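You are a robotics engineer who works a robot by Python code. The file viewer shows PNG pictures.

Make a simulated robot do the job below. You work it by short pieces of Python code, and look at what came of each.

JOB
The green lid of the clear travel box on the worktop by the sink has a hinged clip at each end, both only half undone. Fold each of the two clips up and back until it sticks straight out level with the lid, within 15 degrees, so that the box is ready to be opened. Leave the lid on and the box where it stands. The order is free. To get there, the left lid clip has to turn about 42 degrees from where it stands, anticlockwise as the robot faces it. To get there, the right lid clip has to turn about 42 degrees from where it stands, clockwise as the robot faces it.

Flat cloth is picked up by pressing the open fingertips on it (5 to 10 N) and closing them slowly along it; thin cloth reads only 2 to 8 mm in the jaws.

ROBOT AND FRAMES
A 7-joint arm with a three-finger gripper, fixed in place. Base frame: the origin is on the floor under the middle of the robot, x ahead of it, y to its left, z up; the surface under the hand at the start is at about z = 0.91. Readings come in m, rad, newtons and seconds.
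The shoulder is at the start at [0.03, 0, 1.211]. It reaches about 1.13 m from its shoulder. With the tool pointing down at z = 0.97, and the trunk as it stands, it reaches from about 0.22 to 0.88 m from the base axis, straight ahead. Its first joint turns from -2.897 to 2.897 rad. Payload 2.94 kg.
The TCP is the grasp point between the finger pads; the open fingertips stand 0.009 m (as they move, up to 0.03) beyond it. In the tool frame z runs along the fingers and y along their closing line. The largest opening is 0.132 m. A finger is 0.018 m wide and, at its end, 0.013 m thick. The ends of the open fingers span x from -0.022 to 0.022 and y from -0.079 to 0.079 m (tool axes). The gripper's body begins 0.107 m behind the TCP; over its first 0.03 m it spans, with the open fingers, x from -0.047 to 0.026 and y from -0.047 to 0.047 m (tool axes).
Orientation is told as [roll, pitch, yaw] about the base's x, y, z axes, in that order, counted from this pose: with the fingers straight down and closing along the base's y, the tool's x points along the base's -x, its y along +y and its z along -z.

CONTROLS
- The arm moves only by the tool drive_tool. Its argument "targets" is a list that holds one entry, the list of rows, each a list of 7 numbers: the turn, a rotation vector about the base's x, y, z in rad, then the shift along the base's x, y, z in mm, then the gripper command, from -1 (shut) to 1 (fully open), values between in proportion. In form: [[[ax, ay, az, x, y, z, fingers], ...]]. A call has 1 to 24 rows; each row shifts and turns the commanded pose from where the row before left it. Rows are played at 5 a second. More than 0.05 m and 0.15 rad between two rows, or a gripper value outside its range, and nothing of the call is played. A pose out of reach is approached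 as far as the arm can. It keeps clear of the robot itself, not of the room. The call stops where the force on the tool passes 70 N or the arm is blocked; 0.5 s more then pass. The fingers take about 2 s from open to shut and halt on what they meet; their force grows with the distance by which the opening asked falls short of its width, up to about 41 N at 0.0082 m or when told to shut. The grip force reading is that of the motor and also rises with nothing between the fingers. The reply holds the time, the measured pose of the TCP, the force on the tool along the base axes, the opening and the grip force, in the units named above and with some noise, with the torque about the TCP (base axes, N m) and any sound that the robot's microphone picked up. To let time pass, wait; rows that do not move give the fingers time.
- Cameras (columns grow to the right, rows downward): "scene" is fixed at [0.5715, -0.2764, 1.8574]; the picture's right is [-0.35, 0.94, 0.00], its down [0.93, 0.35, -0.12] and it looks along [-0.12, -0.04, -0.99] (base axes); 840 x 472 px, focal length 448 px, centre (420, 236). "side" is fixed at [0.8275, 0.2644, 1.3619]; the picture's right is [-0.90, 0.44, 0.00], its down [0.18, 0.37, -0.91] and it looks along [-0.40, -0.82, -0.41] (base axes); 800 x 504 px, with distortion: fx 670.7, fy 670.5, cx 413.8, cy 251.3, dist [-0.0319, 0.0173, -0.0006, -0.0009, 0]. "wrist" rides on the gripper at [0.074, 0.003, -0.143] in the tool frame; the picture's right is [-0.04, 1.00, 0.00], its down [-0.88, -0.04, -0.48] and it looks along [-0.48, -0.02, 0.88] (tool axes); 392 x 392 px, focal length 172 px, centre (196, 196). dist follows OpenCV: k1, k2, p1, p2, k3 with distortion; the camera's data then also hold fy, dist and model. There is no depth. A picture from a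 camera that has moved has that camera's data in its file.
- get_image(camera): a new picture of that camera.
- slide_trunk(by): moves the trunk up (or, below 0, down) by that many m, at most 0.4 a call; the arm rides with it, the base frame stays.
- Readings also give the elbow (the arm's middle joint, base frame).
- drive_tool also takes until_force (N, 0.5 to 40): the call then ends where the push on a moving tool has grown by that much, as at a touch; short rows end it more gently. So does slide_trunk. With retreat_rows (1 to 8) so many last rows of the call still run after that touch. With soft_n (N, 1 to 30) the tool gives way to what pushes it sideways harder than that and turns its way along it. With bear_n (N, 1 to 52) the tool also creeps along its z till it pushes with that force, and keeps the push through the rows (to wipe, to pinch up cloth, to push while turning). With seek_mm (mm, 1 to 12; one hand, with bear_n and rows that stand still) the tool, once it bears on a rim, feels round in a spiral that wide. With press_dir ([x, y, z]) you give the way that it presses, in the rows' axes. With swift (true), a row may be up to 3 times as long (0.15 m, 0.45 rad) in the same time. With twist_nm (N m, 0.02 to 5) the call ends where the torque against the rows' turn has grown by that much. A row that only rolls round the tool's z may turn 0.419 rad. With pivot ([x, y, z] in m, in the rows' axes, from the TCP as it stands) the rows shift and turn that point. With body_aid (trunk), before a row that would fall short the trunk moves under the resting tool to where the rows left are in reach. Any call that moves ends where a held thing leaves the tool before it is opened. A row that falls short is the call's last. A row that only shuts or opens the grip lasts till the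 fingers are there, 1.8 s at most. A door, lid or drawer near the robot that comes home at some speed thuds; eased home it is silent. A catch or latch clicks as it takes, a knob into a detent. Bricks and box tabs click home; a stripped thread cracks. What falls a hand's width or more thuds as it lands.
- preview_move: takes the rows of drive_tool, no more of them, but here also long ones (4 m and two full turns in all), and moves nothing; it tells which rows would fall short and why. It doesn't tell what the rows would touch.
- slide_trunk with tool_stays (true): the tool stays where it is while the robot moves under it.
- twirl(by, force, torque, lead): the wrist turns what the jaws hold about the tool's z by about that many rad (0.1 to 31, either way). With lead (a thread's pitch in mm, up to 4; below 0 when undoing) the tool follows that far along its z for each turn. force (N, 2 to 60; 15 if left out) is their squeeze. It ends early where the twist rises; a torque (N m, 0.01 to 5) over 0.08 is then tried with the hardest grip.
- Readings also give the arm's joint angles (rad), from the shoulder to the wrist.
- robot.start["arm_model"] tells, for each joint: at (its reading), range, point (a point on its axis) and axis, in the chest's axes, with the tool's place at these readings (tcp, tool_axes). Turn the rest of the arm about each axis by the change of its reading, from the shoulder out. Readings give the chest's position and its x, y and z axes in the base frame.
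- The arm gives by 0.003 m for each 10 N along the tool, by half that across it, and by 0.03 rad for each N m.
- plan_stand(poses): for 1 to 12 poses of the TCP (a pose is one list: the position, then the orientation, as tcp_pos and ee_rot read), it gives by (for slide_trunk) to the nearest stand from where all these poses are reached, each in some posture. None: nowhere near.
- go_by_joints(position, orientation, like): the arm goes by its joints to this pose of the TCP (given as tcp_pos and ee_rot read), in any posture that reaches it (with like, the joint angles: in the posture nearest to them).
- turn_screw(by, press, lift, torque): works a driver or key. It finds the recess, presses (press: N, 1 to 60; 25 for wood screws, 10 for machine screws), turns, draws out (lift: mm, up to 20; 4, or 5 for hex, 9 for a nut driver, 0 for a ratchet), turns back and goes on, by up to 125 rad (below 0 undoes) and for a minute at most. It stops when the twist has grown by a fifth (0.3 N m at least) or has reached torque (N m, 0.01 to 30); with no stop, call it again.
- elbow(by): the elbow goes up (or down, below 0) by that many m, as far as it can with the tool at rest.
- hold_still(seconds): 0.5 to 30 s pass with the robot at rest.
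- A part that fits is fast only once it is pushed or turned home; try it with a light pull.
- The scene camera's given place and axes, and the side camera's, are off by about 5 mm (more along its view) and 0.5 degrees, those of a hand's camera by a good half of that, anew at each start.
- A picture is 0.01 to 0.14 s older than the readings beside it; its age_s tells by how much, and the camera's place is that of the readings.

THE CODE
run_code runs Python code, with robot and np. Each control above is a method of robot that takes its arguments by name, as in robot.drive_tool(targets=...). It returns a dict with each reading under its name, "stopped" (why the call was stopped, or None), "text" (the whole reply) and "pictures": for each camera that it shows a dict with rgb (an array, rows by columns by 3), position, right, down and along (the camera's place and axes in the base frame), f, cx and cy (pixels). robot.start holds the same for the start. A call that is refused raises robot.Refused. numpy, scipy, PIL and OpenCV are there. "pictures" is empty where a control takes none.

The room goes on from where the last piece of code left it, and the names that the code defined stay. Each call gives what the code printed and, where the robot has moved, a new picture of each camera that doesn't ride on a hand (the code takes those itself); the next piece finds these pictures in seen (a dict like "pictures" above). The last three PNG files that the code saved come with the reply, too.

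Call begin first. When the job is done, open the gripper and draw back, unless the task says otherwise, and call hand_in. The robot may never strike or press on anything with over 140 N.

Request:
begin()

```text
The code runs in /workdir/runs/start0.
t: 0.0
tcp_pos: [0.2469, -0.5471, 1.1656]
ee_rot: [0.002, 0.001, 0.0]
force: [0.8, 0.8, 0.8]
wrist_torque: [0.01, -0.01, 0.0]
width: 0.1318
grasp_force: 0.1
joint angles: [1.196, 0.157, 0.459, 1.436, 0.0, 1.089, -1.196]
elbow: [0.1045, -0.1835, 1.59]
trunk travel left (down, up): [-0.275, 0.265]
chest position: [0.0023, -0.0033, 1.2107]
chest axes: [[1.0, 0.0, -0.002], [0.0, 1.0, 0.0029], [0.002, -0.0029, 1.0]]
at 0 s; pictures: scene, side
```

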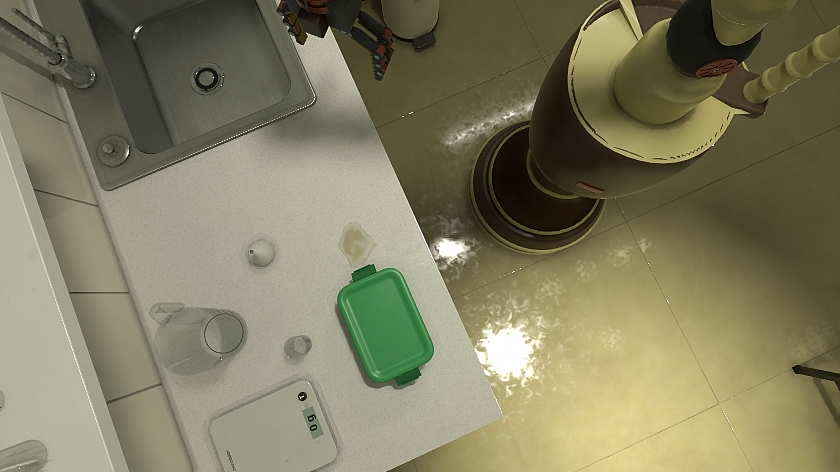

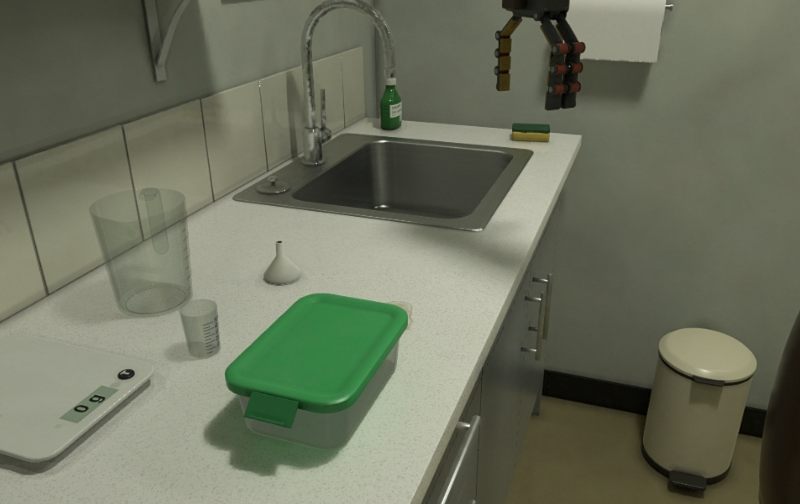

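```python
from PIL import Image
import cv2, json
S=robot.start
print(S.keys())
for k,v in S.items():
    if k not in('pictures',): print(k,v)
for n,p in S['pictures'].items():
    print(n,{k:v for k,v in p.items() if k!='rgb'})
def crop(p,x0,y0,x1,y1,s,name):
    im=Image.fromarray(p['rgb'][y0:y1,x0:x1]).resize(((x1-x0)*s,(y1-y0)*s),Image.BICUBIC); im.save(name)
crop(S['pictures']['scene'],310,240,460,410,6,'a.png')
crop(S['pictures']['side'],200,270,440,480,4,'b.png')
w=robot.get_image(camera='wrist')
print(w.keys(), w['text'])
Image.fromarray(w['pictures']['wrist']['rgb']).resize((784,784)).save('c.png')
```

```text
dict_keys(['stopped', 'text', 't', 'tcp_pos', 'ee_rot', 'force', 'wrist_torque', 'width', 'grasp_force', 'joint angles', 'elbow', 'trunk travel left (down, up)', 'chest position', 'chest axes', 'pictures', 'arm_model'])
stopped None
text t: 0.0
tcp_pos: [0.2469, -0.5471, 1.1656]
ee_rot: [0.002, 0.001, 0.0]
force: [0.8, 0.8, 0.8]
wrist_torque: [0.01, -0.01, 0.0]
width: 0.1318
grasp_force: 0.1
joint angles: [1.196, 0.157, 0.459, 1.436, 0.0, 1.089, -1.196]
elbow: [0.1045, -0.1835, 1.59]
trunk travel left (down, up): [-0.275, 0.265]
chest position: [0.0023, -0.0033, 1.2107]
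chest axes: [[1.0, 0.0, -0.002], [0.0, 1.0, 0.0029], [0.002, -0.0029, 1.0]]
t 0.0
tcp_pos [0.2469, -0.5471, 1.1656]
ee_rot [0.002, 0.001, 0.0]
force [0.8, 0.8, 0.8]
wrist_torque [0.01, -0.01, 0.0]
width 0.1318
grasp_force 0.1
joint angles [1.196, 0.157, 0.459, 1.436, 0.0, 1.089, -1.196]
elbow [0.1045, -0.1835, 1.59]
trunk travel left (down, up) [-0.275, 0.265]
chest position [0.0023, -0.0033, 1.2107]
chest axes [[1.0, 0.0, -0.002], [0.0, 1.0, 0.0029], [0.002, -0.0029, 1.0]]
arm_model {'at': [1.19503, 0.15638, 0.45832, 1.43571, 0.00017, 1.08909, -1.1952], 'range': [[-2.86234, 2.86234], [-1.46608, 2.05949], [-0.45379, 1.65806], [0.03491, 2.56563], [-2.86234, 2.86234], [-2.00713, 2.00713], [-3.00197, 3.00197]], 'point': [[0.0279, 0.003, -0.1769], [0.0276, 0.0035, 0.0011], [0.0399, -0.0282, 0.2221], [0.0994, -0.1793, 0.3814], [0.1495, -0.3063, 0.3578], [0.2411, -0.5383, 0.2291], [0.2413, -0.5386, 0.1591]], 'axis': [[0.002, -0.0029, -1.0], [0.9302, 0.367, 0.0008], [0.9302, 0.367, 0.0008], [0.9302, 0.367, 0.0008], [0.3265, -0.8266, -0.4584], [0.9303, 0.3669, 0.001], [0.0029, -0.0048, -1.0]], 'slides': [False, False, False, False, False, False, False], 'tcp': [0.2419, -0.5396, -0.0389], 'tool_axes': [[-1.0, 0.0, -0.0029], [0.0, 1.0, -0.0048], [0.0029, -0.0048, -1.0]]}
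scene {'position': array([ 0.5715, -0.2764,  1.8574]), 'right': array([-0.3531,  0.9356,  0.    ]), 'down': array([ 0.9285,  0.3504, -0.123 ]), 'along': array([-0.1151, -0.0434, -0.9924]), 'f': 448.1, 'cx': 420.0, 'cy': 236.0, 'age_s': 0.07}
wrist {'position': array([ 0.172 , -0.544 ,  1.3104]), 'right': array([4.290e-02, 9.991e-01, 9.000e-04]), 'down': array([ 0.8794, -0.0381,  0.4745]), 'along': array([ 0.4741, -0.0196, -0.8802]), 'f': 172.0, 'cx': 196.0, 'cy': 196.0, 'age_s': 0.042}
side {'position': array([0.8275, 0.2644, 1.3619]), 'right': array([-0.9003,  0.4353,  0.    ]), 'down': array([ 0.1799,  0.3721, -0.9106]), 'along': array([-0.3964, -0.8198, -0.4133]), 'f': 670.7, 'cx': 413.8, 'cy': 251.3, 'fy': 670.5, 'dist': array([-0.0319,  0.0173, -0.0006, -0.0009,  0.    ]), 'model': 'radial', 'age_s': 0.067}
dict_keys(['stopped', 'text', 'taken', 'pictures']) taken
at 0 s; pictures: a.png, b.png, c.png
```

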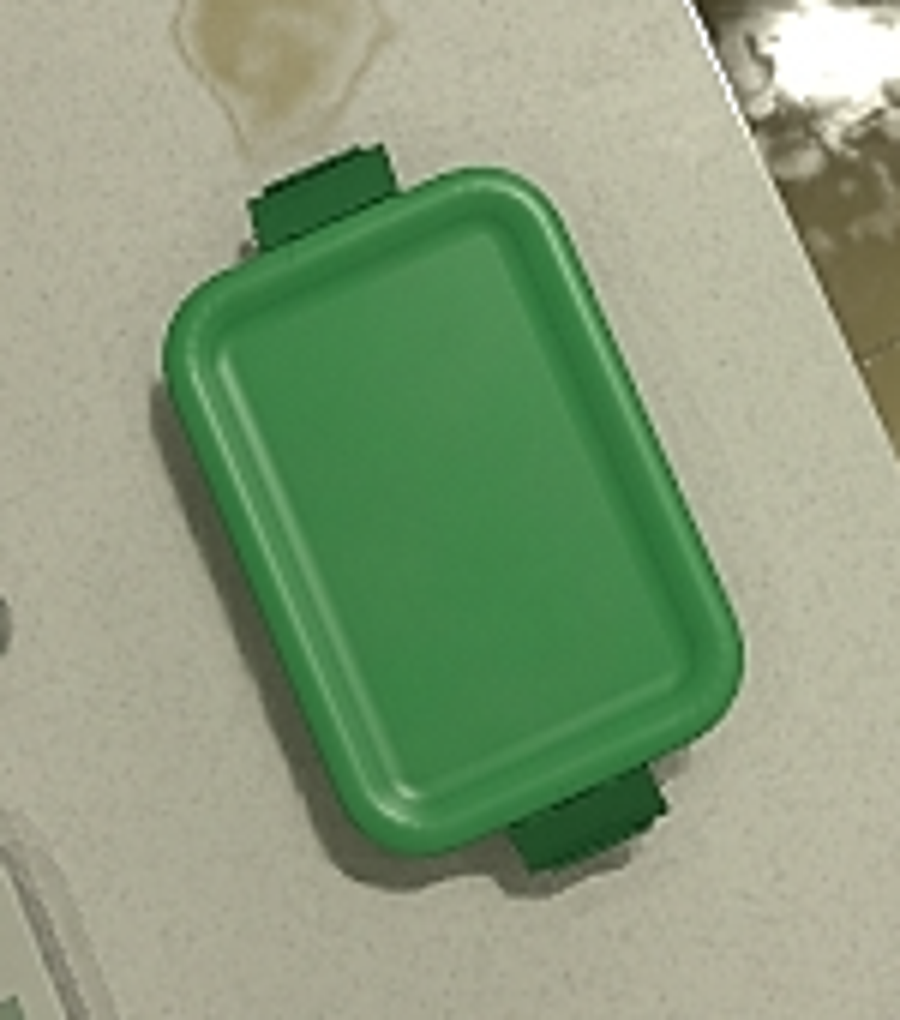

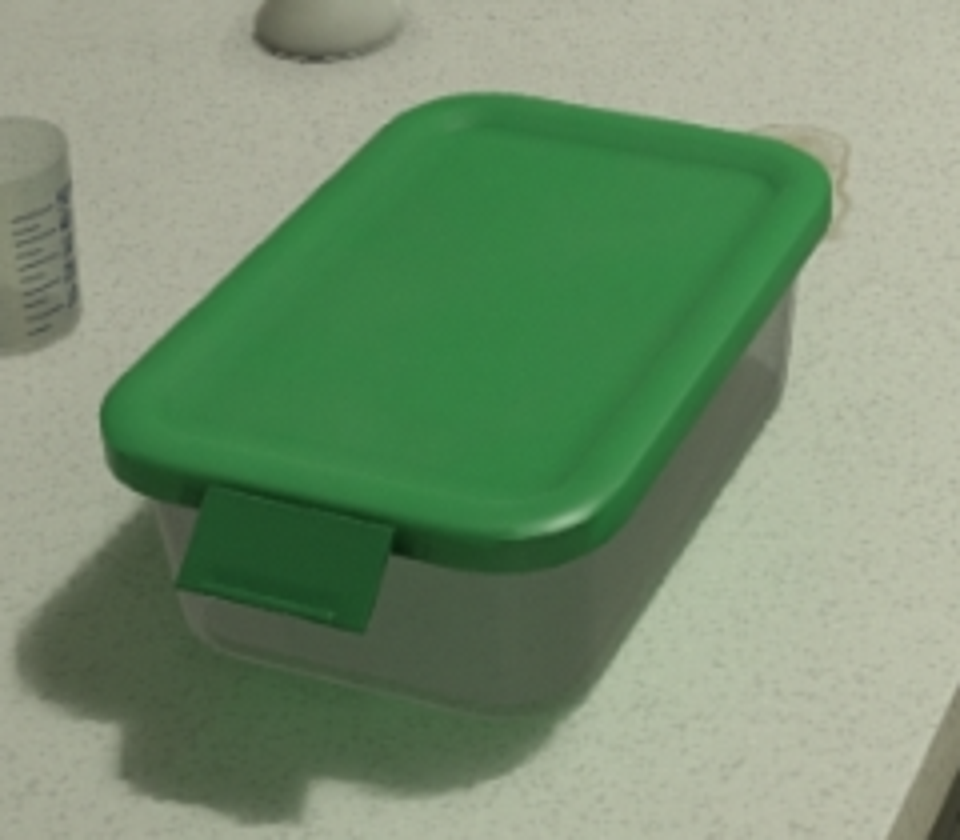

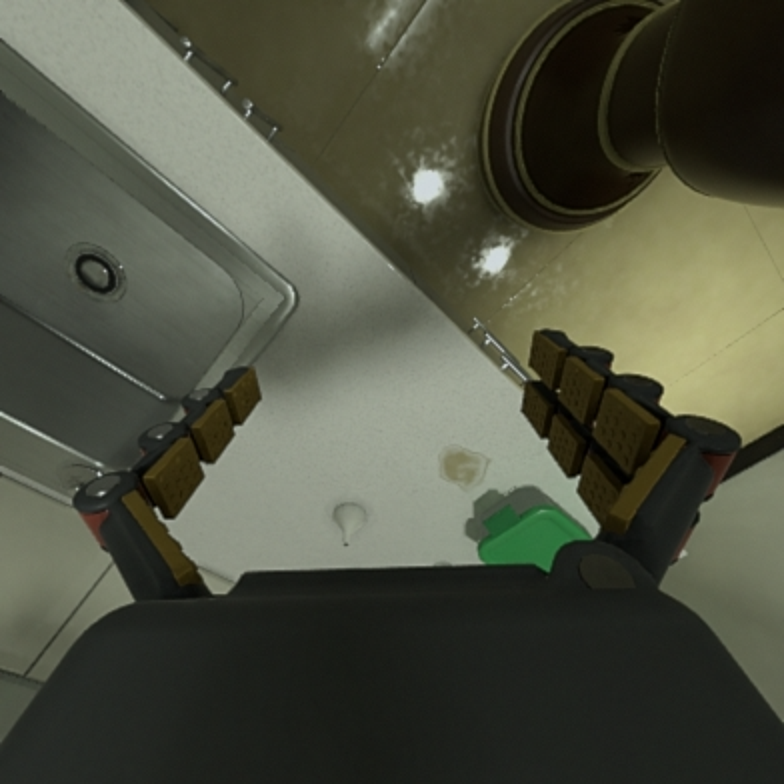

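```python
np.set_printoptions(precision=4,suppress=True)
def ray(p,u,v):
    if 'dist' in p:
        K=np.array([[p['f'],0,p['cx']],[0,p['fy'],p['cy']],[0,0,1]])
        x,y=cv2.undistortPoints(np.array([[[u,v]]],float),K,np.array(p['dist']))[0,0]
    else:
        x,y=(u-p['cx'])/p['f'],(v-p['cy'])/p['f']
    d=x*np.array(p['right'])+y*np.array(p['down'])+np.array(p['along'])
    return np.array(p['position']),d/np.linalg.norm(d)
def proj(p,P):
    P=np.atleast_2d(P)-np.array(p['position'])
    c=np.stack([P@p['right'],P@p['down'],P@p['along']],1)
    if 'dist' in p:
        K=np.array([[p['f'],0,p['cx']],[0,p['fy'],p['cy']],[0,0,1]])
        return cv2.projectPoints(c,np.zeros(3),np.zeros(3),K,np.array(p['dist']))[0][:,0]
    return c[:,:2]/c[:,2:]*p['f']+[p['cx'],p['cy']]
def tri(rs):
    A=np.zeros((3,3));b=np.zeros(3)
    for o,d in rs:
        M=np.eye(3)-np.outer(d,d);A+=M;b+=M@o
    X=np.linalg.solve(A,b)
    return X,[np.linalg.norm(np.cross(X-o,d)) for o,d in rs]
def onz(p,u,v,z):
    o,d=ray(p,u,v);return o+d*(z-o[2])/d[2]
sc=S['pictures']['scene'];sd=S['pictures']['side']
a=lambda u,v:(310+u/6,240+v/6)
b=lambda u,v:(200+u/4,270+v/4)
for n,pa,pb in [('hl',(510,825),(210,488)),('hr',(648,766),(395,526)),('tl',(532,872),(178,587)),('tr',(668,812),(365,632))]:
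    print(n,tri([ray(sc,*a(*pa)),ray(sd,*b(*pb))]))
for pa in [(262,252),(400,192),(250,203),(383,146)]:
    print(onz(sc,*a(*pa),0.96),onz(sc,*a(*pa),0.945))
print('funnel', tri([ray(sc,251,252),ray(sd,279,241)]))
print('edge',onz(sc,503,417,0.91),onz(sc,335,35,0.91))
for n,uv in dict(cup=(298,347),jug=(222,332),scale=(335,430),scale2=(312,378),funnel=(261,253)).items(): print(n,onz(sc,*uv,0.91))
```

```text
hl (array([ 0.7391, -0.2637,  0.9844]), [np.float64(0.00014521836720677366), np.float64(0.00014521836720672777)])
hr (array([ 0.7057, -0.2293,  0.9861]), [np.float64(0.0007280128981230088), np.float64(0.0007280128981230707)])
tl (array([ 0.7521, -0.2514,  0.969 ]), [np.float64(0.0009021431129385379), np.float64(0.0009021431129381261)])
tr (array([ 0.7186, -0.217 ,  0.9695]), [np.float64(0.0016078257624353466), np.float64(0.0016078257624352556)])
[ 0.6005 -0.4067  0.96  ] [ 0.601  -0.4089  0.945 ]
[ 0.5658 -0.3711  0.96  ] [ 0.5657 -0.3726  0.945 ]
[ 0.5868 -0.4164  0.96  ] [ 0.5871 -0.4188  0.945 ]
[ 0.5535 -0.3819  0.96  ] [ 0.5532 -0.3837  0.945 ]
funnel (array([ 0.617 , -0.6154,  0.977 ]), [np.float64(0.00030822757797750017), np.float64(0.00030822757797735294)])
edge [ 0.7484 -0.0296  0.91  ] [ 0.1018 -0.6586  0.91  ]
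cup [ 0.767  -0.4721  0.91  ]
jug [ 0.7945 -0.6314  0.91  ]
scale [ 0.8921 -0.3391  0.91  ]
scale2 [ 0.8142 -0.4214  0.91  ]
funnel [ 0.6147 -0.6205  0.91  ]
at 0 s; pictures: none, as the robot has not moved
```

```python
from scipy.spatial.transform import Rotation as Rot
R0=np.diag([-1.,1,-1])
def R_of(e): return Rot.from_euler('xyz',e).as_matrix()@R0
def e_of(R): return Rot.from_matrix(R@R0.T).as_euler('xyz')
hA=np.array([0.7224,-0.2465,0.985])
b1,b2=onz(sc,*a(262,252),0.985),onz(sc,*a(400,192),0.985)
hB=(b1+b2)/2
print(b1,b2,hB,np.linalg.norm(hA-hB))
U=hA-hB;U[2]=0;U/=np.linalg.norm(U);Z=np.array([0,0,1.]);W=np.cross(U,Z);C=(hA+hB)/2
print(U,W,C,np.degrees(np.arctan2(U[1],U[0])))
def Rtool(pitch,roll=0):
    z=W*np.cos(pitch)-Z*np.sin(pitch); x=U; y=np.cross(z,x)
    R=np.stack([x,y,z],1)
    return R@Rot.from_rotvec([0,0,roll]).as_matrix()
last=S
def rows_to(P,R,g,cur=None,step=0.04,astep=0.12,n=None):
    cur=cur or last
    p0=np.array(cur['tcp_pos']);Rc=R_of(cur['ee_rot'])
    rv=Rot.from_matrix(R@Rc.T).as_rotvec();d=np.array(P)-p0
    n=n or max(1,int(np.ceil(max(np.linalg.norm(d)/step,np.linalg.norm(rv)/astep))))
    return [[*map(float,rv/n),*map(float,d/n*1000),g] for _ in range(n)]
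for nm,h,s in(('A',hA,1),('B',hB,-1)):
  for roll in (0,np.pi):
    R=Rtool(0.1,roll)
    poses=[[*map(float,h+s*U*0.02-W*d),*map(float,e_of(R))] for d in (0,0.1)]
    print(nm,roll,robot.plan_stand(poses=poses)['text'])
    print(robot.preview_move(targets=[rows_to(h+s*U*0.02-W*0.1+Z*0.12,R,1,n=1)+[[0,0,0,0,0,-120,1],[0,0,0,*map(float,W*100),1]]])['text'])
```

```text
[ 0.5997 -0.4031  0.985 ] [ 0.566  -0.3684  0.985 ] [ 0.5828 -0.3857  0.985 ] 0.19715293007852794
[0.7079 0.7063 0.    ] [ 0.7063 -0.7079  0.    ] [ 0.6526 -0.3161  0.985 ] 44.93435921723446
A 0 by: 0.0
would fall short: row 1, 2, 3 (row 1: joint 3, 5 at its end (1 is at the shoulder); short by 0.148 m and 0.681 rad; another posture of the arm reaches the last pose; with body_aid the robot looks for a place from which the rows are in reach)
A 3.141592653589793 by: 0.0
every row is in reach
B 0 by: 0.0
would fall short: row 1, 2, 3 (row 1: joint 3, 5 at its end (1 is at the shoulder); short by 0.044 m and 0.314 rad; another posture of the arm reaches the last pose; with body_aid the robot looks for a place from which the rows are in reach)
B 3.141592653589793 by: 0.0
every row is in reach
at 0 s; pictures: scene, side
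```

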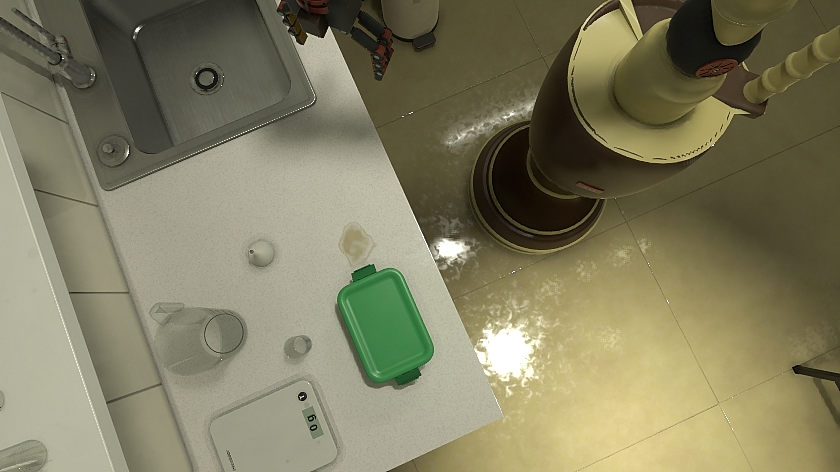

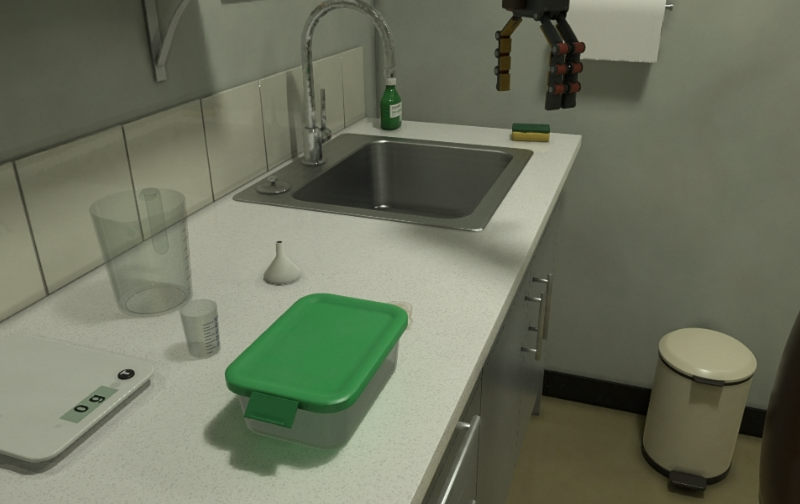

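```python
from scipy.optimize import least_squares
AM=S['arm_model']
def fk(q,cur=None):
    cur=cur or last
    Rc=np.array(cur['chest axes']).T;pc=np.array(cur['chest position'])
    R=np.eye(3);t=np.zeros(3);pts=[]
    for i in range(7):
        p=np.array(AM['point'][i]);ax=np.array(AM['axis'][i]);ax=ax/np.linalg.norm(ax)
        pts.append(R@p+t)
        Ri=Rot.from_rotvec(ax*(q[i]-AM['at'][i])).as_matrix()
        t=t+R@(p-Ri@p);R=R@Ri
    tcp=R@np.array(AM['tcp'])+t;Rt=R@np.array(AM['tool_axes']).T
    return Rc@tcp+pc,Rc@Rt,np.array(pts)@Rc.T+pc
print(fk(S['joint angles']))
rg=np.array(AM['range'])
def ik(P,R,q0):
    def f(q):
        p,r,_=fk(q);return np.r_[(p-P)*10,Rot.from_matrix(r@R.T).as_rotvec(),0.003*(q-q0)]
    s=least_squares(f,np.clip(q0,rg[:,0]+.06,rg[:,1]-.06),bounds=(rg[:,0]+.05,rg[:,1]-.05));return s.x,np.linalg.norm(s.fun[:6])
for nm,h,s in(('A',hA,1),('B',hB,-1)):
  for roll in (0,np.pi):
    for q5,q6 in((0,-1.2),(2.5,1.2),(-2.5,1.2)):
      for q7 in(-1.5,1.5):
        q,e=ik(h+s*U*0.02,Rtool(0.1,roll),np.array([0.3,0.2,0.5,1.6,q5,q6,q7]))
        if e<0.01: print(nm,round(roll,1),q.round(2),fk(q)[2][3].round(2),fk(q)[2][5].round(2))
```

```text
(array([ 0.2434, -0.5427,  1.1689]), array([[-1.    ,  0.0001,  0.0002],
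       [ 0.0001,  1.    , -0.0006],
       [-0.0002, -0.0006, -1.    ]]), array([[ 0.0298,  0.0002,  1.0338],
       [ 0.0299,  0.0002,  1.2118],
       [ 0.0427, -0.0323,  1.4326],
       [ 0.1024, -0.1841,  1.5911],
       [ 0.1523, -0.311 ,  1.5669],
       [ 0.2434, -0.5426,  1.4369],
       [ 0.2434, -0.5426,  1.3669]]))
A 0 [ 0.08  0.51  0.98  1.29  0.76 -1.2   1.32] [ 0.36 -0.03  1.38] [ 0.55 -0.04  1.01]
A 0 [ 0.08  0.68  0.66  1.53  0.74 -1.26  1.38] [ 0.4  -0.03  1.4 ] [ 0.55 -0.04  1.01]
A 0 [ 0.08  0.49  1.01  1.26  0.76 -1.19  1.32] [ 0.36 -0.03  1.38] [ 0.55 -0.04  1.01]
A 0 [ 0.08  0.68  0.66  1.53 -2.4   1.26 -1.76] [ 0.4  -0.03  1.4 ] [ 0.55 -0.04  1.01]
A 3.1 [ 0.08  0.68  0.65  1.54  0.74 -1.26 -1.76] [ 0.4  -0.03  1.4 ] [ 0.55 -0.04  1.01]
A 3.1 [ 0.08  0.5   0.99  1.28  0.76 -1.2  -1.82] [ 0.36 -0.03  1.38] [ 0.55 -0.04  1.01]
A 3.1 [ 0.08  0.5   1.01  1.27 -2.38  1.19  1.32] [ 0.36 -0.03  1.38] [ 0.55 -0.04  1.01]
A 3.1 [ 0.08  0.67  0.67  1.52 -2.4   1.26  1.38] [ 0.39 -0.03  1.4 ] [ 0.55 -0.04  1.01]
B 0 [ 0.54  0.43  0.95  1.64  0.25 -1.36  1.54] [ 0.3  -0.16  1.42] [ 0.38 -0.21  1.01]
B 0 [ 0.54  0.5   0.83  1.73  0.25 -1.39  1.55] [ 0.32 -0.17  1.42] [ 0.38 -0.21  1.01]
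B 3.1 [ 0.54  0.51  0.82  1.73  0.25 -1.4  -1.59] [ 0.32 -0.17  1.42] [ 0.38 -0.21  1.01]
B 3.1 [ 0.54  0.2   1.31  1.39  0.26 -1.24 -1.63] [ 0.26 -0.14  1.4 ] [ 0.38 -0.21  1.01]
at 0 s; pictures: none, as the robot has not moved
```

```python
def show(r):
    print({k:r[k] for k in('stopped','tcp_pos','ee_rot','force','width','joint angles')})
    if 'sound' in r['text'] or 'heard' in r['text']: print(r['text'])
def drive(rows,**k):
    global last
    for i in range(0,len(rows),24):
        r=robot.drive_tool(targets=[rows[i:i+24]],**k);last=r
        if r['stopped']: print('STOP',r['text']);break
    return r
Rd=Rtool(np.pi/2)
r1=rows_to([0.47,-0.27,1.2],Rd,1)
print(len(r1),robot.preview_move(targets=[r1])['text'])
r=drive(r1);print(r['text'])
r2=rows_to(hA+U*0.02-W*0.12+Z*0.15,Rtool(0.1),1)
print(len(r2),robot.preview_move(targets=[r2])['text'])
```

```text
20 every row is in reach
t: 5.3
tcp_pos: [0.4704, -0.2666, 1.2017]
ee_rot: [-0.003, -0.003, -2.356]
force: [-0.1, -0.1, -0.6]
wrist_torque: [0.01, 0.0, 0.0]
width: 0.1318
grasp_force: 0.1
joint angles: [0.546, -0.035, 0.466, 1.606, -0.002, 1.108, 1.81]
elbow: [0.1361, -0.0641, 1.6206]
joints allow a turn about the tool's z of: [1.047, -4.712]
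trunk travel left (down, up): [-0.275, 0.265]
chest position: [0.0039, -0.0006, 1.2099]
chest axes: [[1.0, 0.0, -0.0032], [0.0, 1.0, 0.0008], [0.0032, -0.0008, 1.0]]
13 would fall short: row 9, 10, 11, 12, 13 (row 9: joint 3, 7 at its end (1 is at the shoulder); short by 0.018 m and 0.122 rad; another posture of the arm reaches the last pose; with body_aid the robot looks for a place from which the rows are in reach)
at 5 s; pictures: scene, side
```

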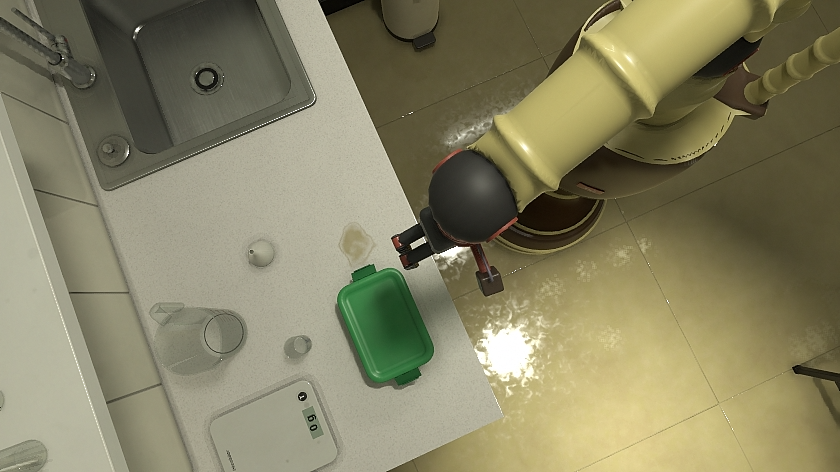

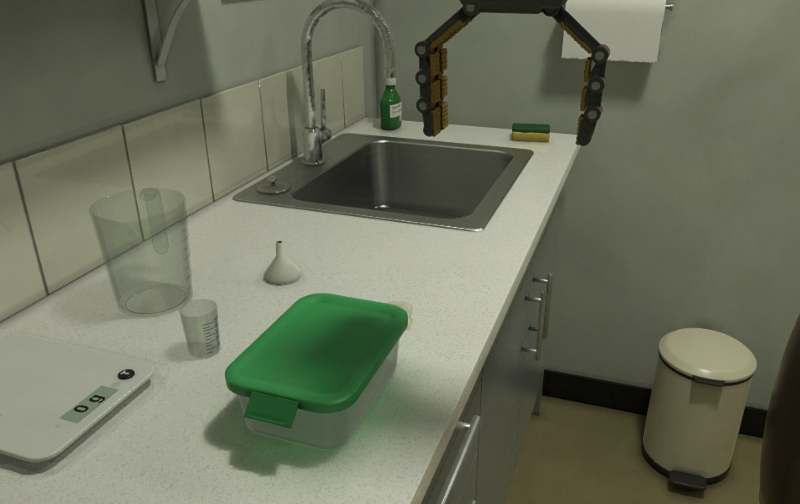

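```python
P=hA+U*0.02-W*0.12+Z*0.17;R=Rtool(0.1)
q,e=ik(P,R,np.array([0.1,0.2,0.6,1.8,0.75,-1.24,1.35]));print(q,e)
q0=np.array(last['joint angles'])
for t in np.linspace(0,1,7): 
    p,r_,pts=fk(q0+(q-q0)*t);print(p,pts[5])
try:
    last=robot.go_by_joints(position=list(map(float,P)),orientation=list(map(float,e_of(R))),like=list(map(float,q)));print(last['text'])
except robot.Refused as ex: print('refused',ex)
```

```text
[-0.0888  0.2008  0.6378  1.9138  0.9449 -1.2293  1.2589] 3.736391628791479e-06
[ 0.4669 -0.2622  1.2038] [ 0.4683 -0.2618  1.4718]
[ 0.5707 -0.221   1.1606] [ 0.4944 -0.2146  1.4174]
[ 0.6504 -0.1841  1.1374] [ 0.5099 -0.1629  1.3647]
[ 0.6996 -0.1603  1.1275] [ 0.5142 -0.1092  1.3141]
[ 0.7152 -0.1508  1.1264] [ 0.5075 -0.0557  1.2665]
[ 0.6977 -0.1499  1.1344] [ 0.4902 -0.0048  1.2222]
[ 0.6518 -0.1474  1.155 ] [0.4635 0.0414 1.1818]
t: 9.6
tcp_pos: [0.6522, -0.1473, 1.1549]
ee_rot: [1.468, 0.002, -2.36]
force: [0.6, 0.8, 0.3]
wrist_torque: [0.02, -0.02, 0.03]
width: 0.1318
grasp_force: 0.0
joint angles: [-0.094, 0.133, 0.792, 1.819, 0.955, -1.229, 1.255]
elbow: [0.2619, 0.0219, 1.549]
trunk travel left (down, up): [-0.275, 0.265]
chest position: [0.0045, 0.0009, 1.2252]
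chest axes: [[1.0, 0.0, -0.0042], [0.0, 1.0, -0.001], [0.0042, 0.001, 1.0]]
at 10 s; pictures: scene, side
```

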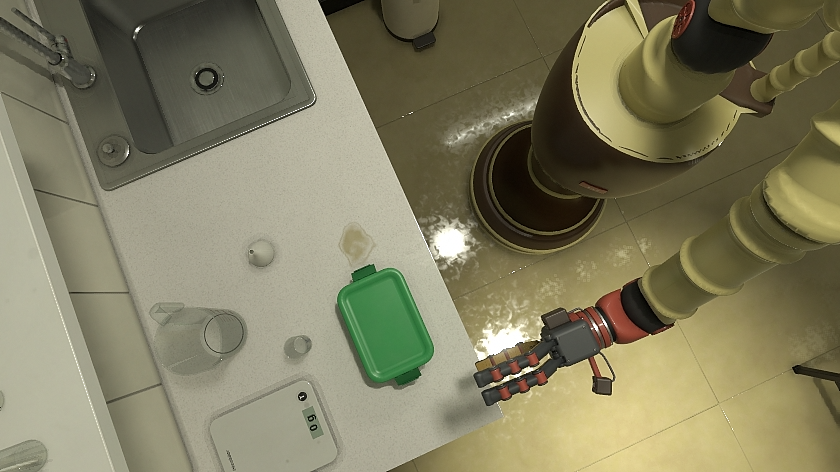

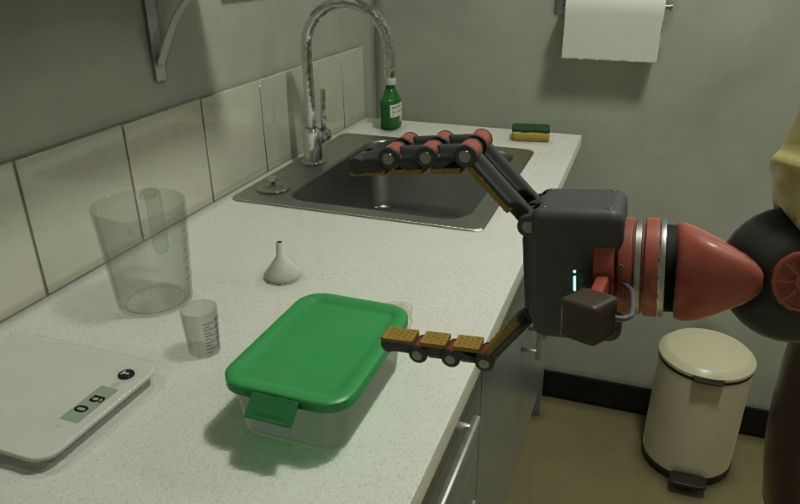

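```python
def wimg():
    return robot.get_image(camera='wrist')['pictures']['wrist']
def zoom(p,P,half,s,name,rot=0,gain=1.0,marks=None):
    u,v=proj(p,P)[0];x0=int(round(u-half));y0=int(round(v-half))
    im=Image.fromarray(np.clip(p['rgb']*gain,0,255).astype(np.uint8)).crop((x0,y0,x0+2*half,y0+2*half)).resize((2*half*s,2*half*s),Image.BICUBIC)
    if marks is not None:
        arr=np.array(im)
        for m in proj(p,np.array(marks)):
            cv2.circle(arr,(int((m[0]-x0)*s),int((m[1]-y0)*s)),3,(255,0,0),-1)
        im=Image.fromarray(arr)
    if rot: im=im.rotate(rot)
    im.save(name);print(name,'origin',x0,y0,'scale',s,'rot',rot);return x0,y0
def go(P,R,g,tol=0.0007,**k):
    r=drive(rows_to(P,R,g,**k))
    if r['stopped']: return r
    if np.linalg.norm(np.array(P)-r['tcp_pos'])>tol: r=drive(rows_to(P,R,g,n=1)+[[0,0,0,0,0,0,g]])
    return r
def loc(P,h=None):
    d=np.array(P)-(hA if h is None else h);return np.array([d@U,d@W,d[2]])*1000
G=-0.1
r=go(hA-U*0.06-W*0.125+Z*0.06,Rtool(0.0),G);show(r)
r=go(hA-U*0.06-W*0.125+Z*0.0,Rtool(0.0),G,step=0.02);show(r)
wA0=wimg();print(loc(wA0['position']))
Image.fromarray(wA0['rgb']).resize((784,784),Image.BICUBIC).rotate(90).save('a.png')
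zoom(wA0,hA,40,10,'b.png',rot=90,gain=1.3)
```

```text
{'stopped': None, 'tcp_pos': [0.5922, -0.2001, 1.0453], 'ee_rot': [1.572, 0.001, -2.356], 'force': [-0.2, 0.1, 0.7], 'width': 0.0593, 'joint angles': [0.03, 0.288, 0.998, 1.763, 0.757, -1.508, 1.511]}
{'stopped': None, 'tcp_pos': [0.5903, -0.201, 0.9846], 'ee_rot': [1.572, -0.001, -2.357], 'force': [0.6, -0.3, 0.2], 'width': 0.0593, 'joint angles': [0.031, 0.429, 1.051, 1.648, 0.756, -1.562, 1.56]}
[  14.3306 -267.5151    4.2   ]
b.png origin 153 75 scale 10 rot 90
at 14 s; pictures: scene, side, a.png, b.png
```

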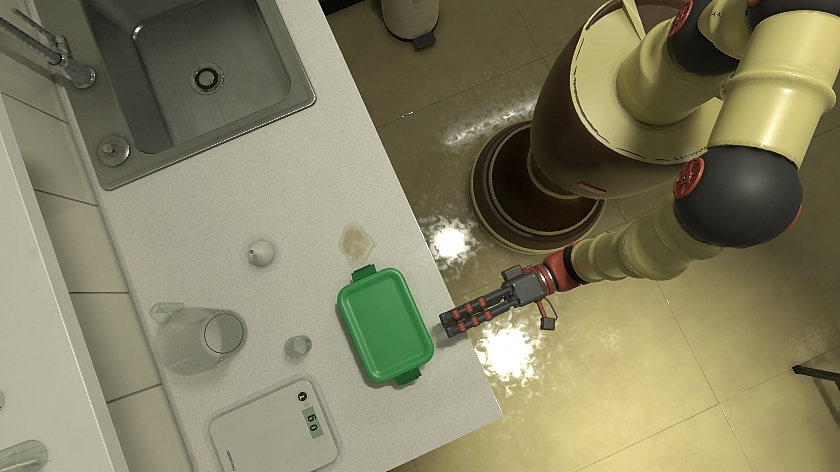

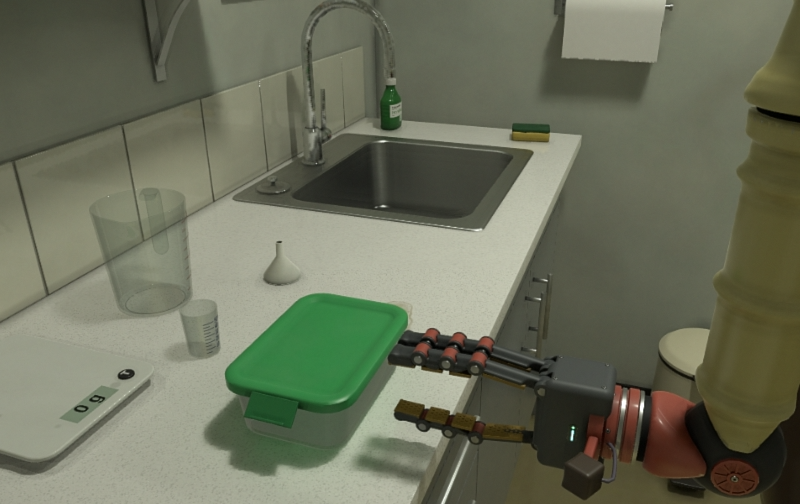

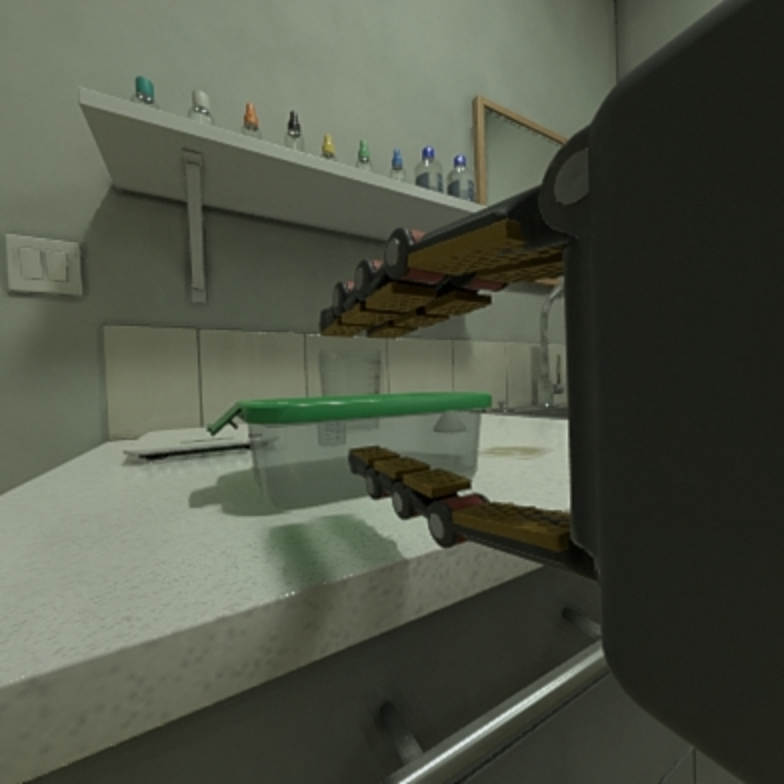

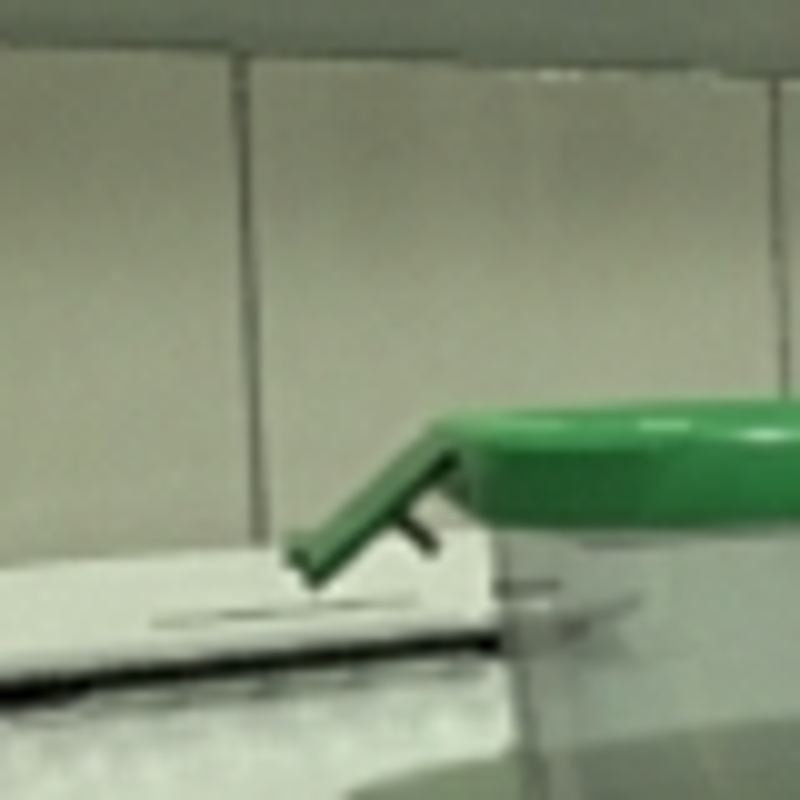

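```python
def rect(p,h,w0,name,ur=(-30,45),zr=(-40,25),s=12,gain=1.3,sg=1):
    us=np.arange(ur[0],ur[1],1/s)/1000;zs=np.arange(zr[1],zr[0],-1/s)/1000
    uu,zz=np.meshgrid(us,zs)
    P=h+w0*W+uu.reshape(-1,1)*U*sg+zz.reshape(-1,1)*Z
    m=(proj(p,P)-0.5).astype(np.float32).reshape(*uu.shape,2)
    im=cv2.remap(np.clip(p['rgb']*gain,0,255).astype(np.uint8),m[...,0],m[...,1],cv2.INTER_CUBIC)
    for u in range(int(np.ceil(ur[0]/10)*10),ur[1],10):
        for z in range(int(np.ceil(zr[0]/10)*10),zr[1],10):
            x,y=int((u-ur[0])*s),int((zr[1]-z)*s)
            cv2.drawMarker(im,(x,y),(255,0,0),cv2.MARKER_CROSS,8,1)
            if z==0 or u==0: cv2.putText(im,f'{u},{z}',(x+3,y-3),0,0.4,(255,255,0),1)
    Image.fromarray(im).save(name);return im
rect(wA0,hA,-0.024,'a.png')
r=go(hA+U*0.025-W*0.125+Z*0.0,Rtool(0.0),G,step=0.02);show(r)
r=go(hA+U*0.025-W*0.06-Z*0.0,Rtool(0.0),G,step=0.02);show(r)
wA1=wimg();print(loc(wA1['position']))
zoom(wA1,hA-W*0.024,60,7,'b.png',rot=90,gain=1.3)
zoom(last['pictures']['side'],hA+U*0.015,70,6,'c.png',gain=1.3)
```

```text
{'stopped': None, 'tcp_pos': [0.6507, -0.138, 0.9842], 'ee_rot': [1.572, -0.001, -2.357], 'force': [-0.9, 0.5, -0.3], 'width': 0.0593, 'joint angles': [-0.117, 0.501, 0.983, 1.525, 0.906, -1.492, 1.468]}
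{'stopped': None, 'tcp_pos': [0.6984, -0.1864, 0.986], 'ee_rot': [1.572, -0.001, -2.357], 'force': [0.3, 0.0, -0.6], 'width': 0.0593, 'joint angles': [-0.007, 0.56, 0.932, 1.431, 0.805, -1.422, 1.415]}
[ 100.1777 -202.0646    4.    ]
b.png origin 136 139 scale 7 rot 90
Traceback (most recent call last):
  File "code8", line 19, in <module>
    zoom(last['pictures']['side'],hA+U*0.015,70,6,'c.png',gain=1.3)
         ~~~~~~~~~~~~~~~~^^^^^^^^
KeyError: 'side'
at 18 s; pictures: scene, side, a.png, b.png
```

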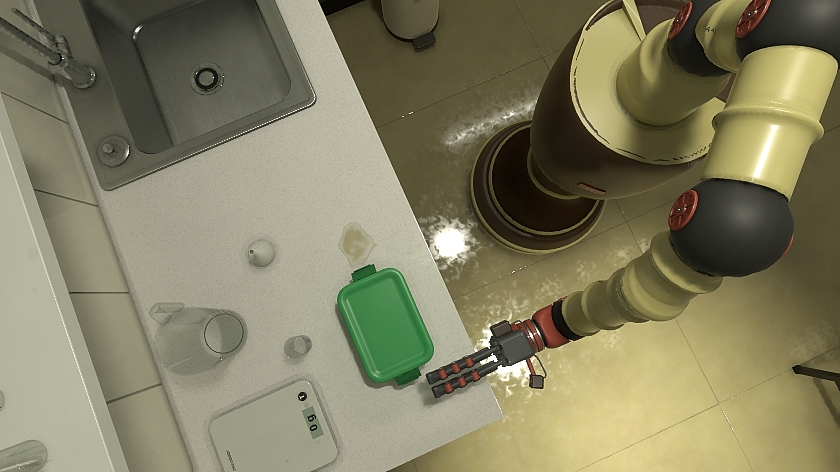

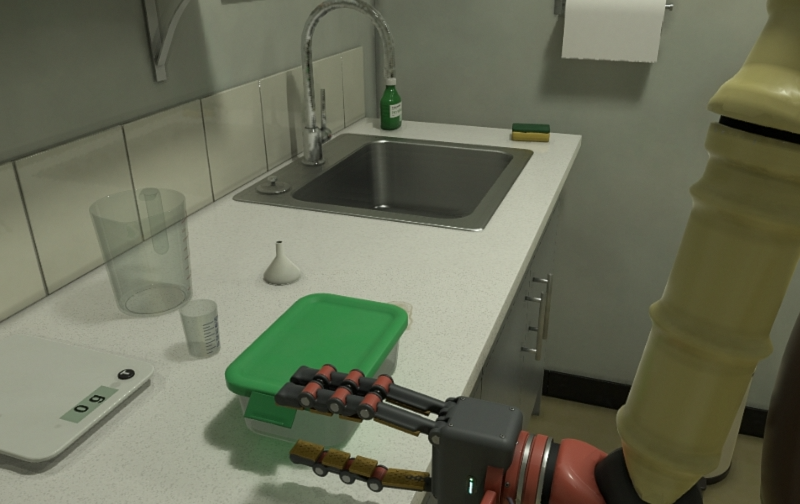

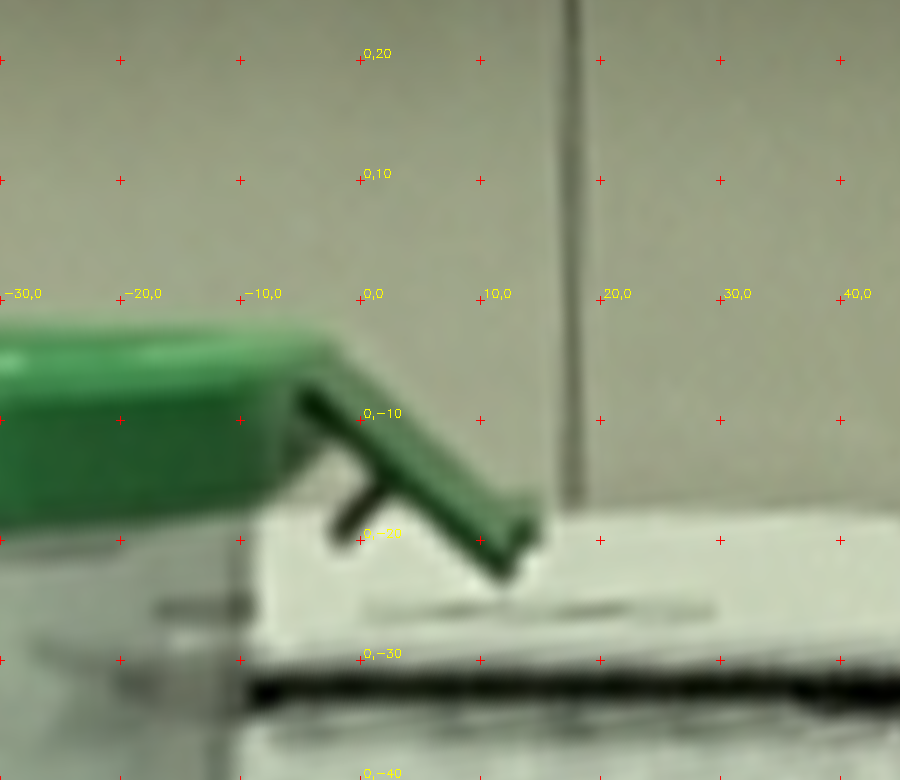

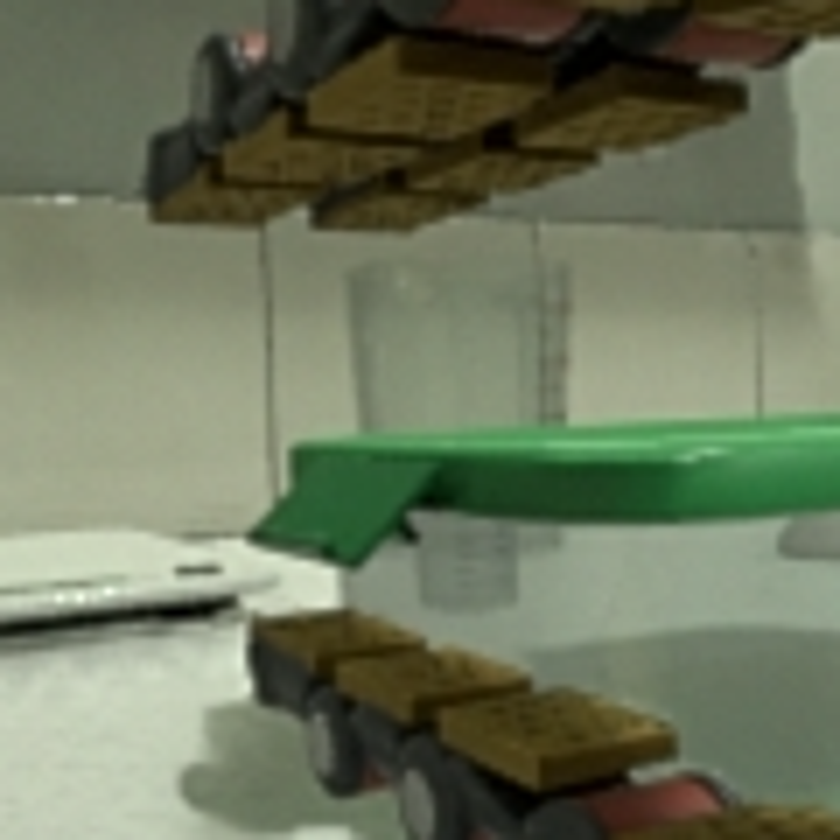

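```python
def unz(X,Y,x0,y0,s,n): return x0+(n-Y)/s,y0+X/s
Rt=R_of(last['ee_rot']);T=np.array(last['tcp_pos'])
pts={'th+':(252,621),'th-':(348,610),'f+22':(152,222),'f+4':(255,225),'f-4':(315,228),'f-22':(412,229)}
for zt in(0.015,0.02,0.025,0.03):
    out=[]
    for k,v in pts.items():
        o,d=ray(wA1,*unz(*v,136,139,7,840));o=Rt.T@(o-T);d=Rt.T@d
        out.append(((o+d*(zt-o[2])/d[2])[:2]*1000).round(1))
    print(zt,*out)
# clip near corners from two wrist views
t0=ray(wA0,*proj(wA0,hA-0.024*W+0.012*U-0.0235*Z)[0]);t1=ray(wA1,*unz(358,569,136,139,7,840))
X,e=tri([t0,t1]);print('near tip',loc(X),e)
o,d=ray(wA1,*unz(250,541,136,139,7,840));print('far tip',loc(o+d*((X-o)@U)/(d@U)))
def img(c): return robot.get_image(camera=c)['pictures'][c]
zoom(img('scene'),hA+U*0.015,45,9,'a.png',marks=[T+Rt@np.array([x,0.035,0.025]) for x in(-.022,-.004,.004,.022)])
zoom(img('side'),hA+U*0.015,70,6,'c.png',gain=1.3,marks=[T+Rt@np.array([x,-0.0296,0.025]) for x in(-.009,.009)])
```

```text
0.015 [ 13.7 -27.3] [ -1.2 -27.5] [25.8 27.8] [11. 28.] [ 1.8 27.9] [-14.1  28.3]
0.02 [ 11.8 -28.3] [ -3.6 -28.5] [24.2 28.6] [ 9.  28.8] [-0.5 28.7] [-17.   29.1]
0.025 [  9.9 -29.2] [ -6.  -29.4] [22.7 29.4] [ 7.  29.6] [-2.8 29.4] [-19.8  29.9]
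0.03 [  7.9 -30.2] [ -8.4 -30.4] [21.1 30.2] [ 5.  30.3] [-5.1 30.2] [-22.6  30.7]
near tip [ 12.0186 -23.4429 -23.7615] [np.float64(0.00019308436788523917), np.float64(0.00019308436788487374)]
far tip [ 12.0186  25.1187 -23.5291]
a.png origin 365 335 scale 9 rot 0
c.png origin 197 336 scale 6 rot 0
at 18 s; pictures: a.png, c.png
```

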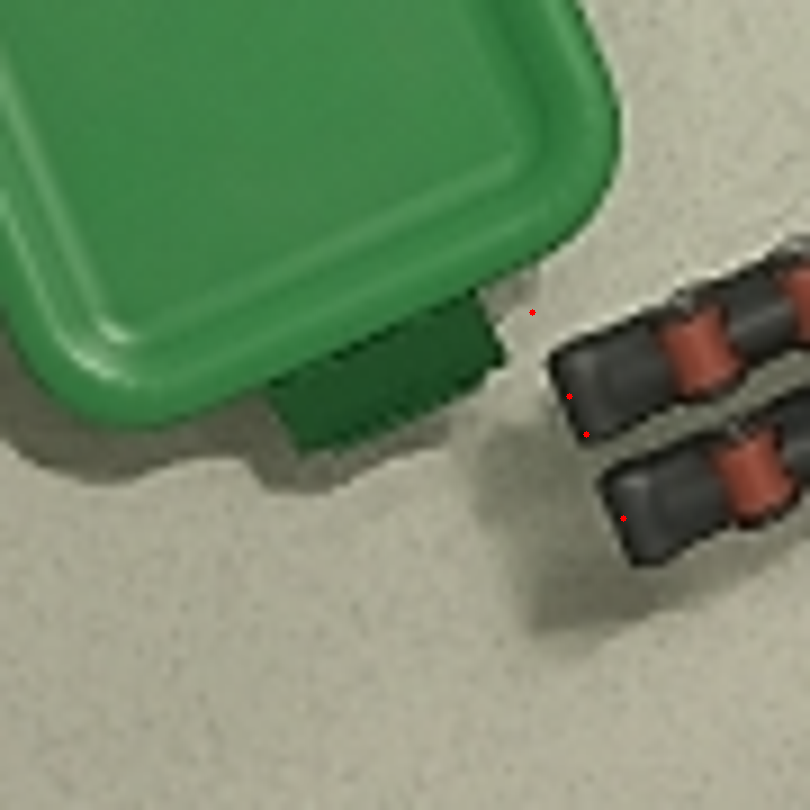

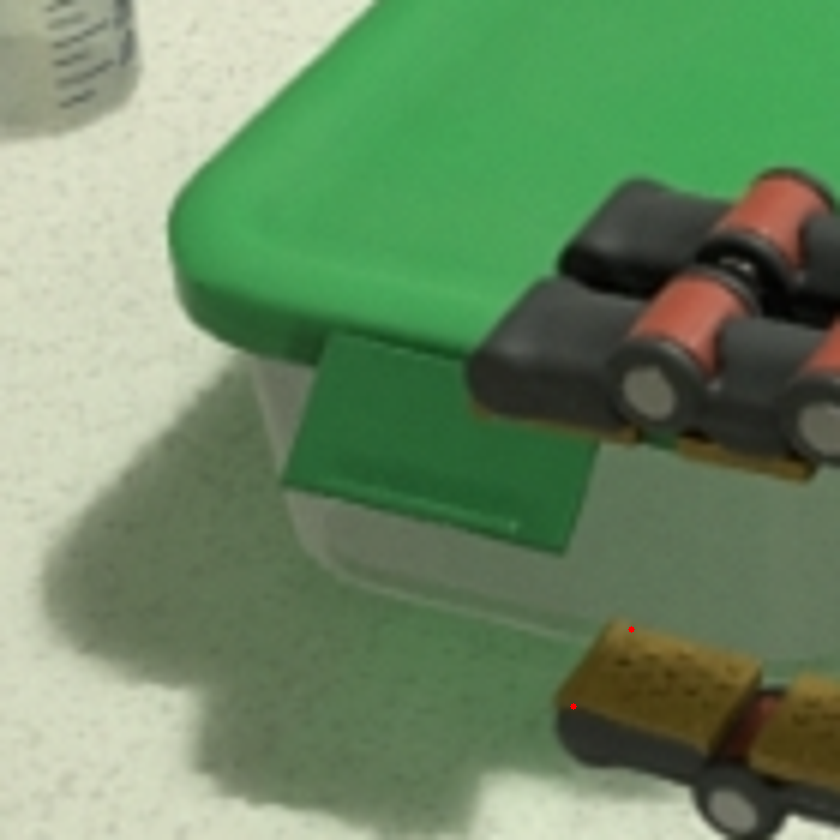

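```python
RA=Rtool(0.0)
def LA(u,w,z): return hA+(u*U+w*W+z*Z)/1000
r=go(LA(15,-60,0),RA,G,step=0.01);show(r)
r=drive(rows_to(LA(15,-16,0),RA,G,step=0.008),until_force=4);show(r);print(loc(r['tcp_pos']))
wA2=wimg()
zoom(wA2,LA(10,-10,-10),50,8,'b.png',rot=90,gain=1.3)
sA2=img('side');zoom(sA2,hA+U*0.015,70,6,'c.png',gain=1.3)
```

```text
{'stopped': None, 'tcp_pos': [0.6905, -0.1931, 0.9846], 'ee_rot': [1.572, 0.004, -2.364], 'force': [-0.3, -0.1, 0.2], 'width': 0.0593, 'joint angles': [0.003, 0.552, 0.944, 1.443, 0.799, -1.435, 1.433]}
{'stopped': None, 'tcp_pos': [0.72, -0.22, 0.9844], 'ee_rot': [1.574, 0.003, -2.358], 'force': [-0.8, -0.2, 0.4], 'width': 0.0593, 'joint angles': [0.063, 0.595, 0.909, 1.379, 0.738, -1.384, 1.403]}
[ 17.0179 -20.4549  -0.6   ]
b.png origin 136 144 scale 8 rot 90
c.png origin 197 336 scale 6 rot 0
at 22 s; pictures: scene, side, b.png, c.png
```

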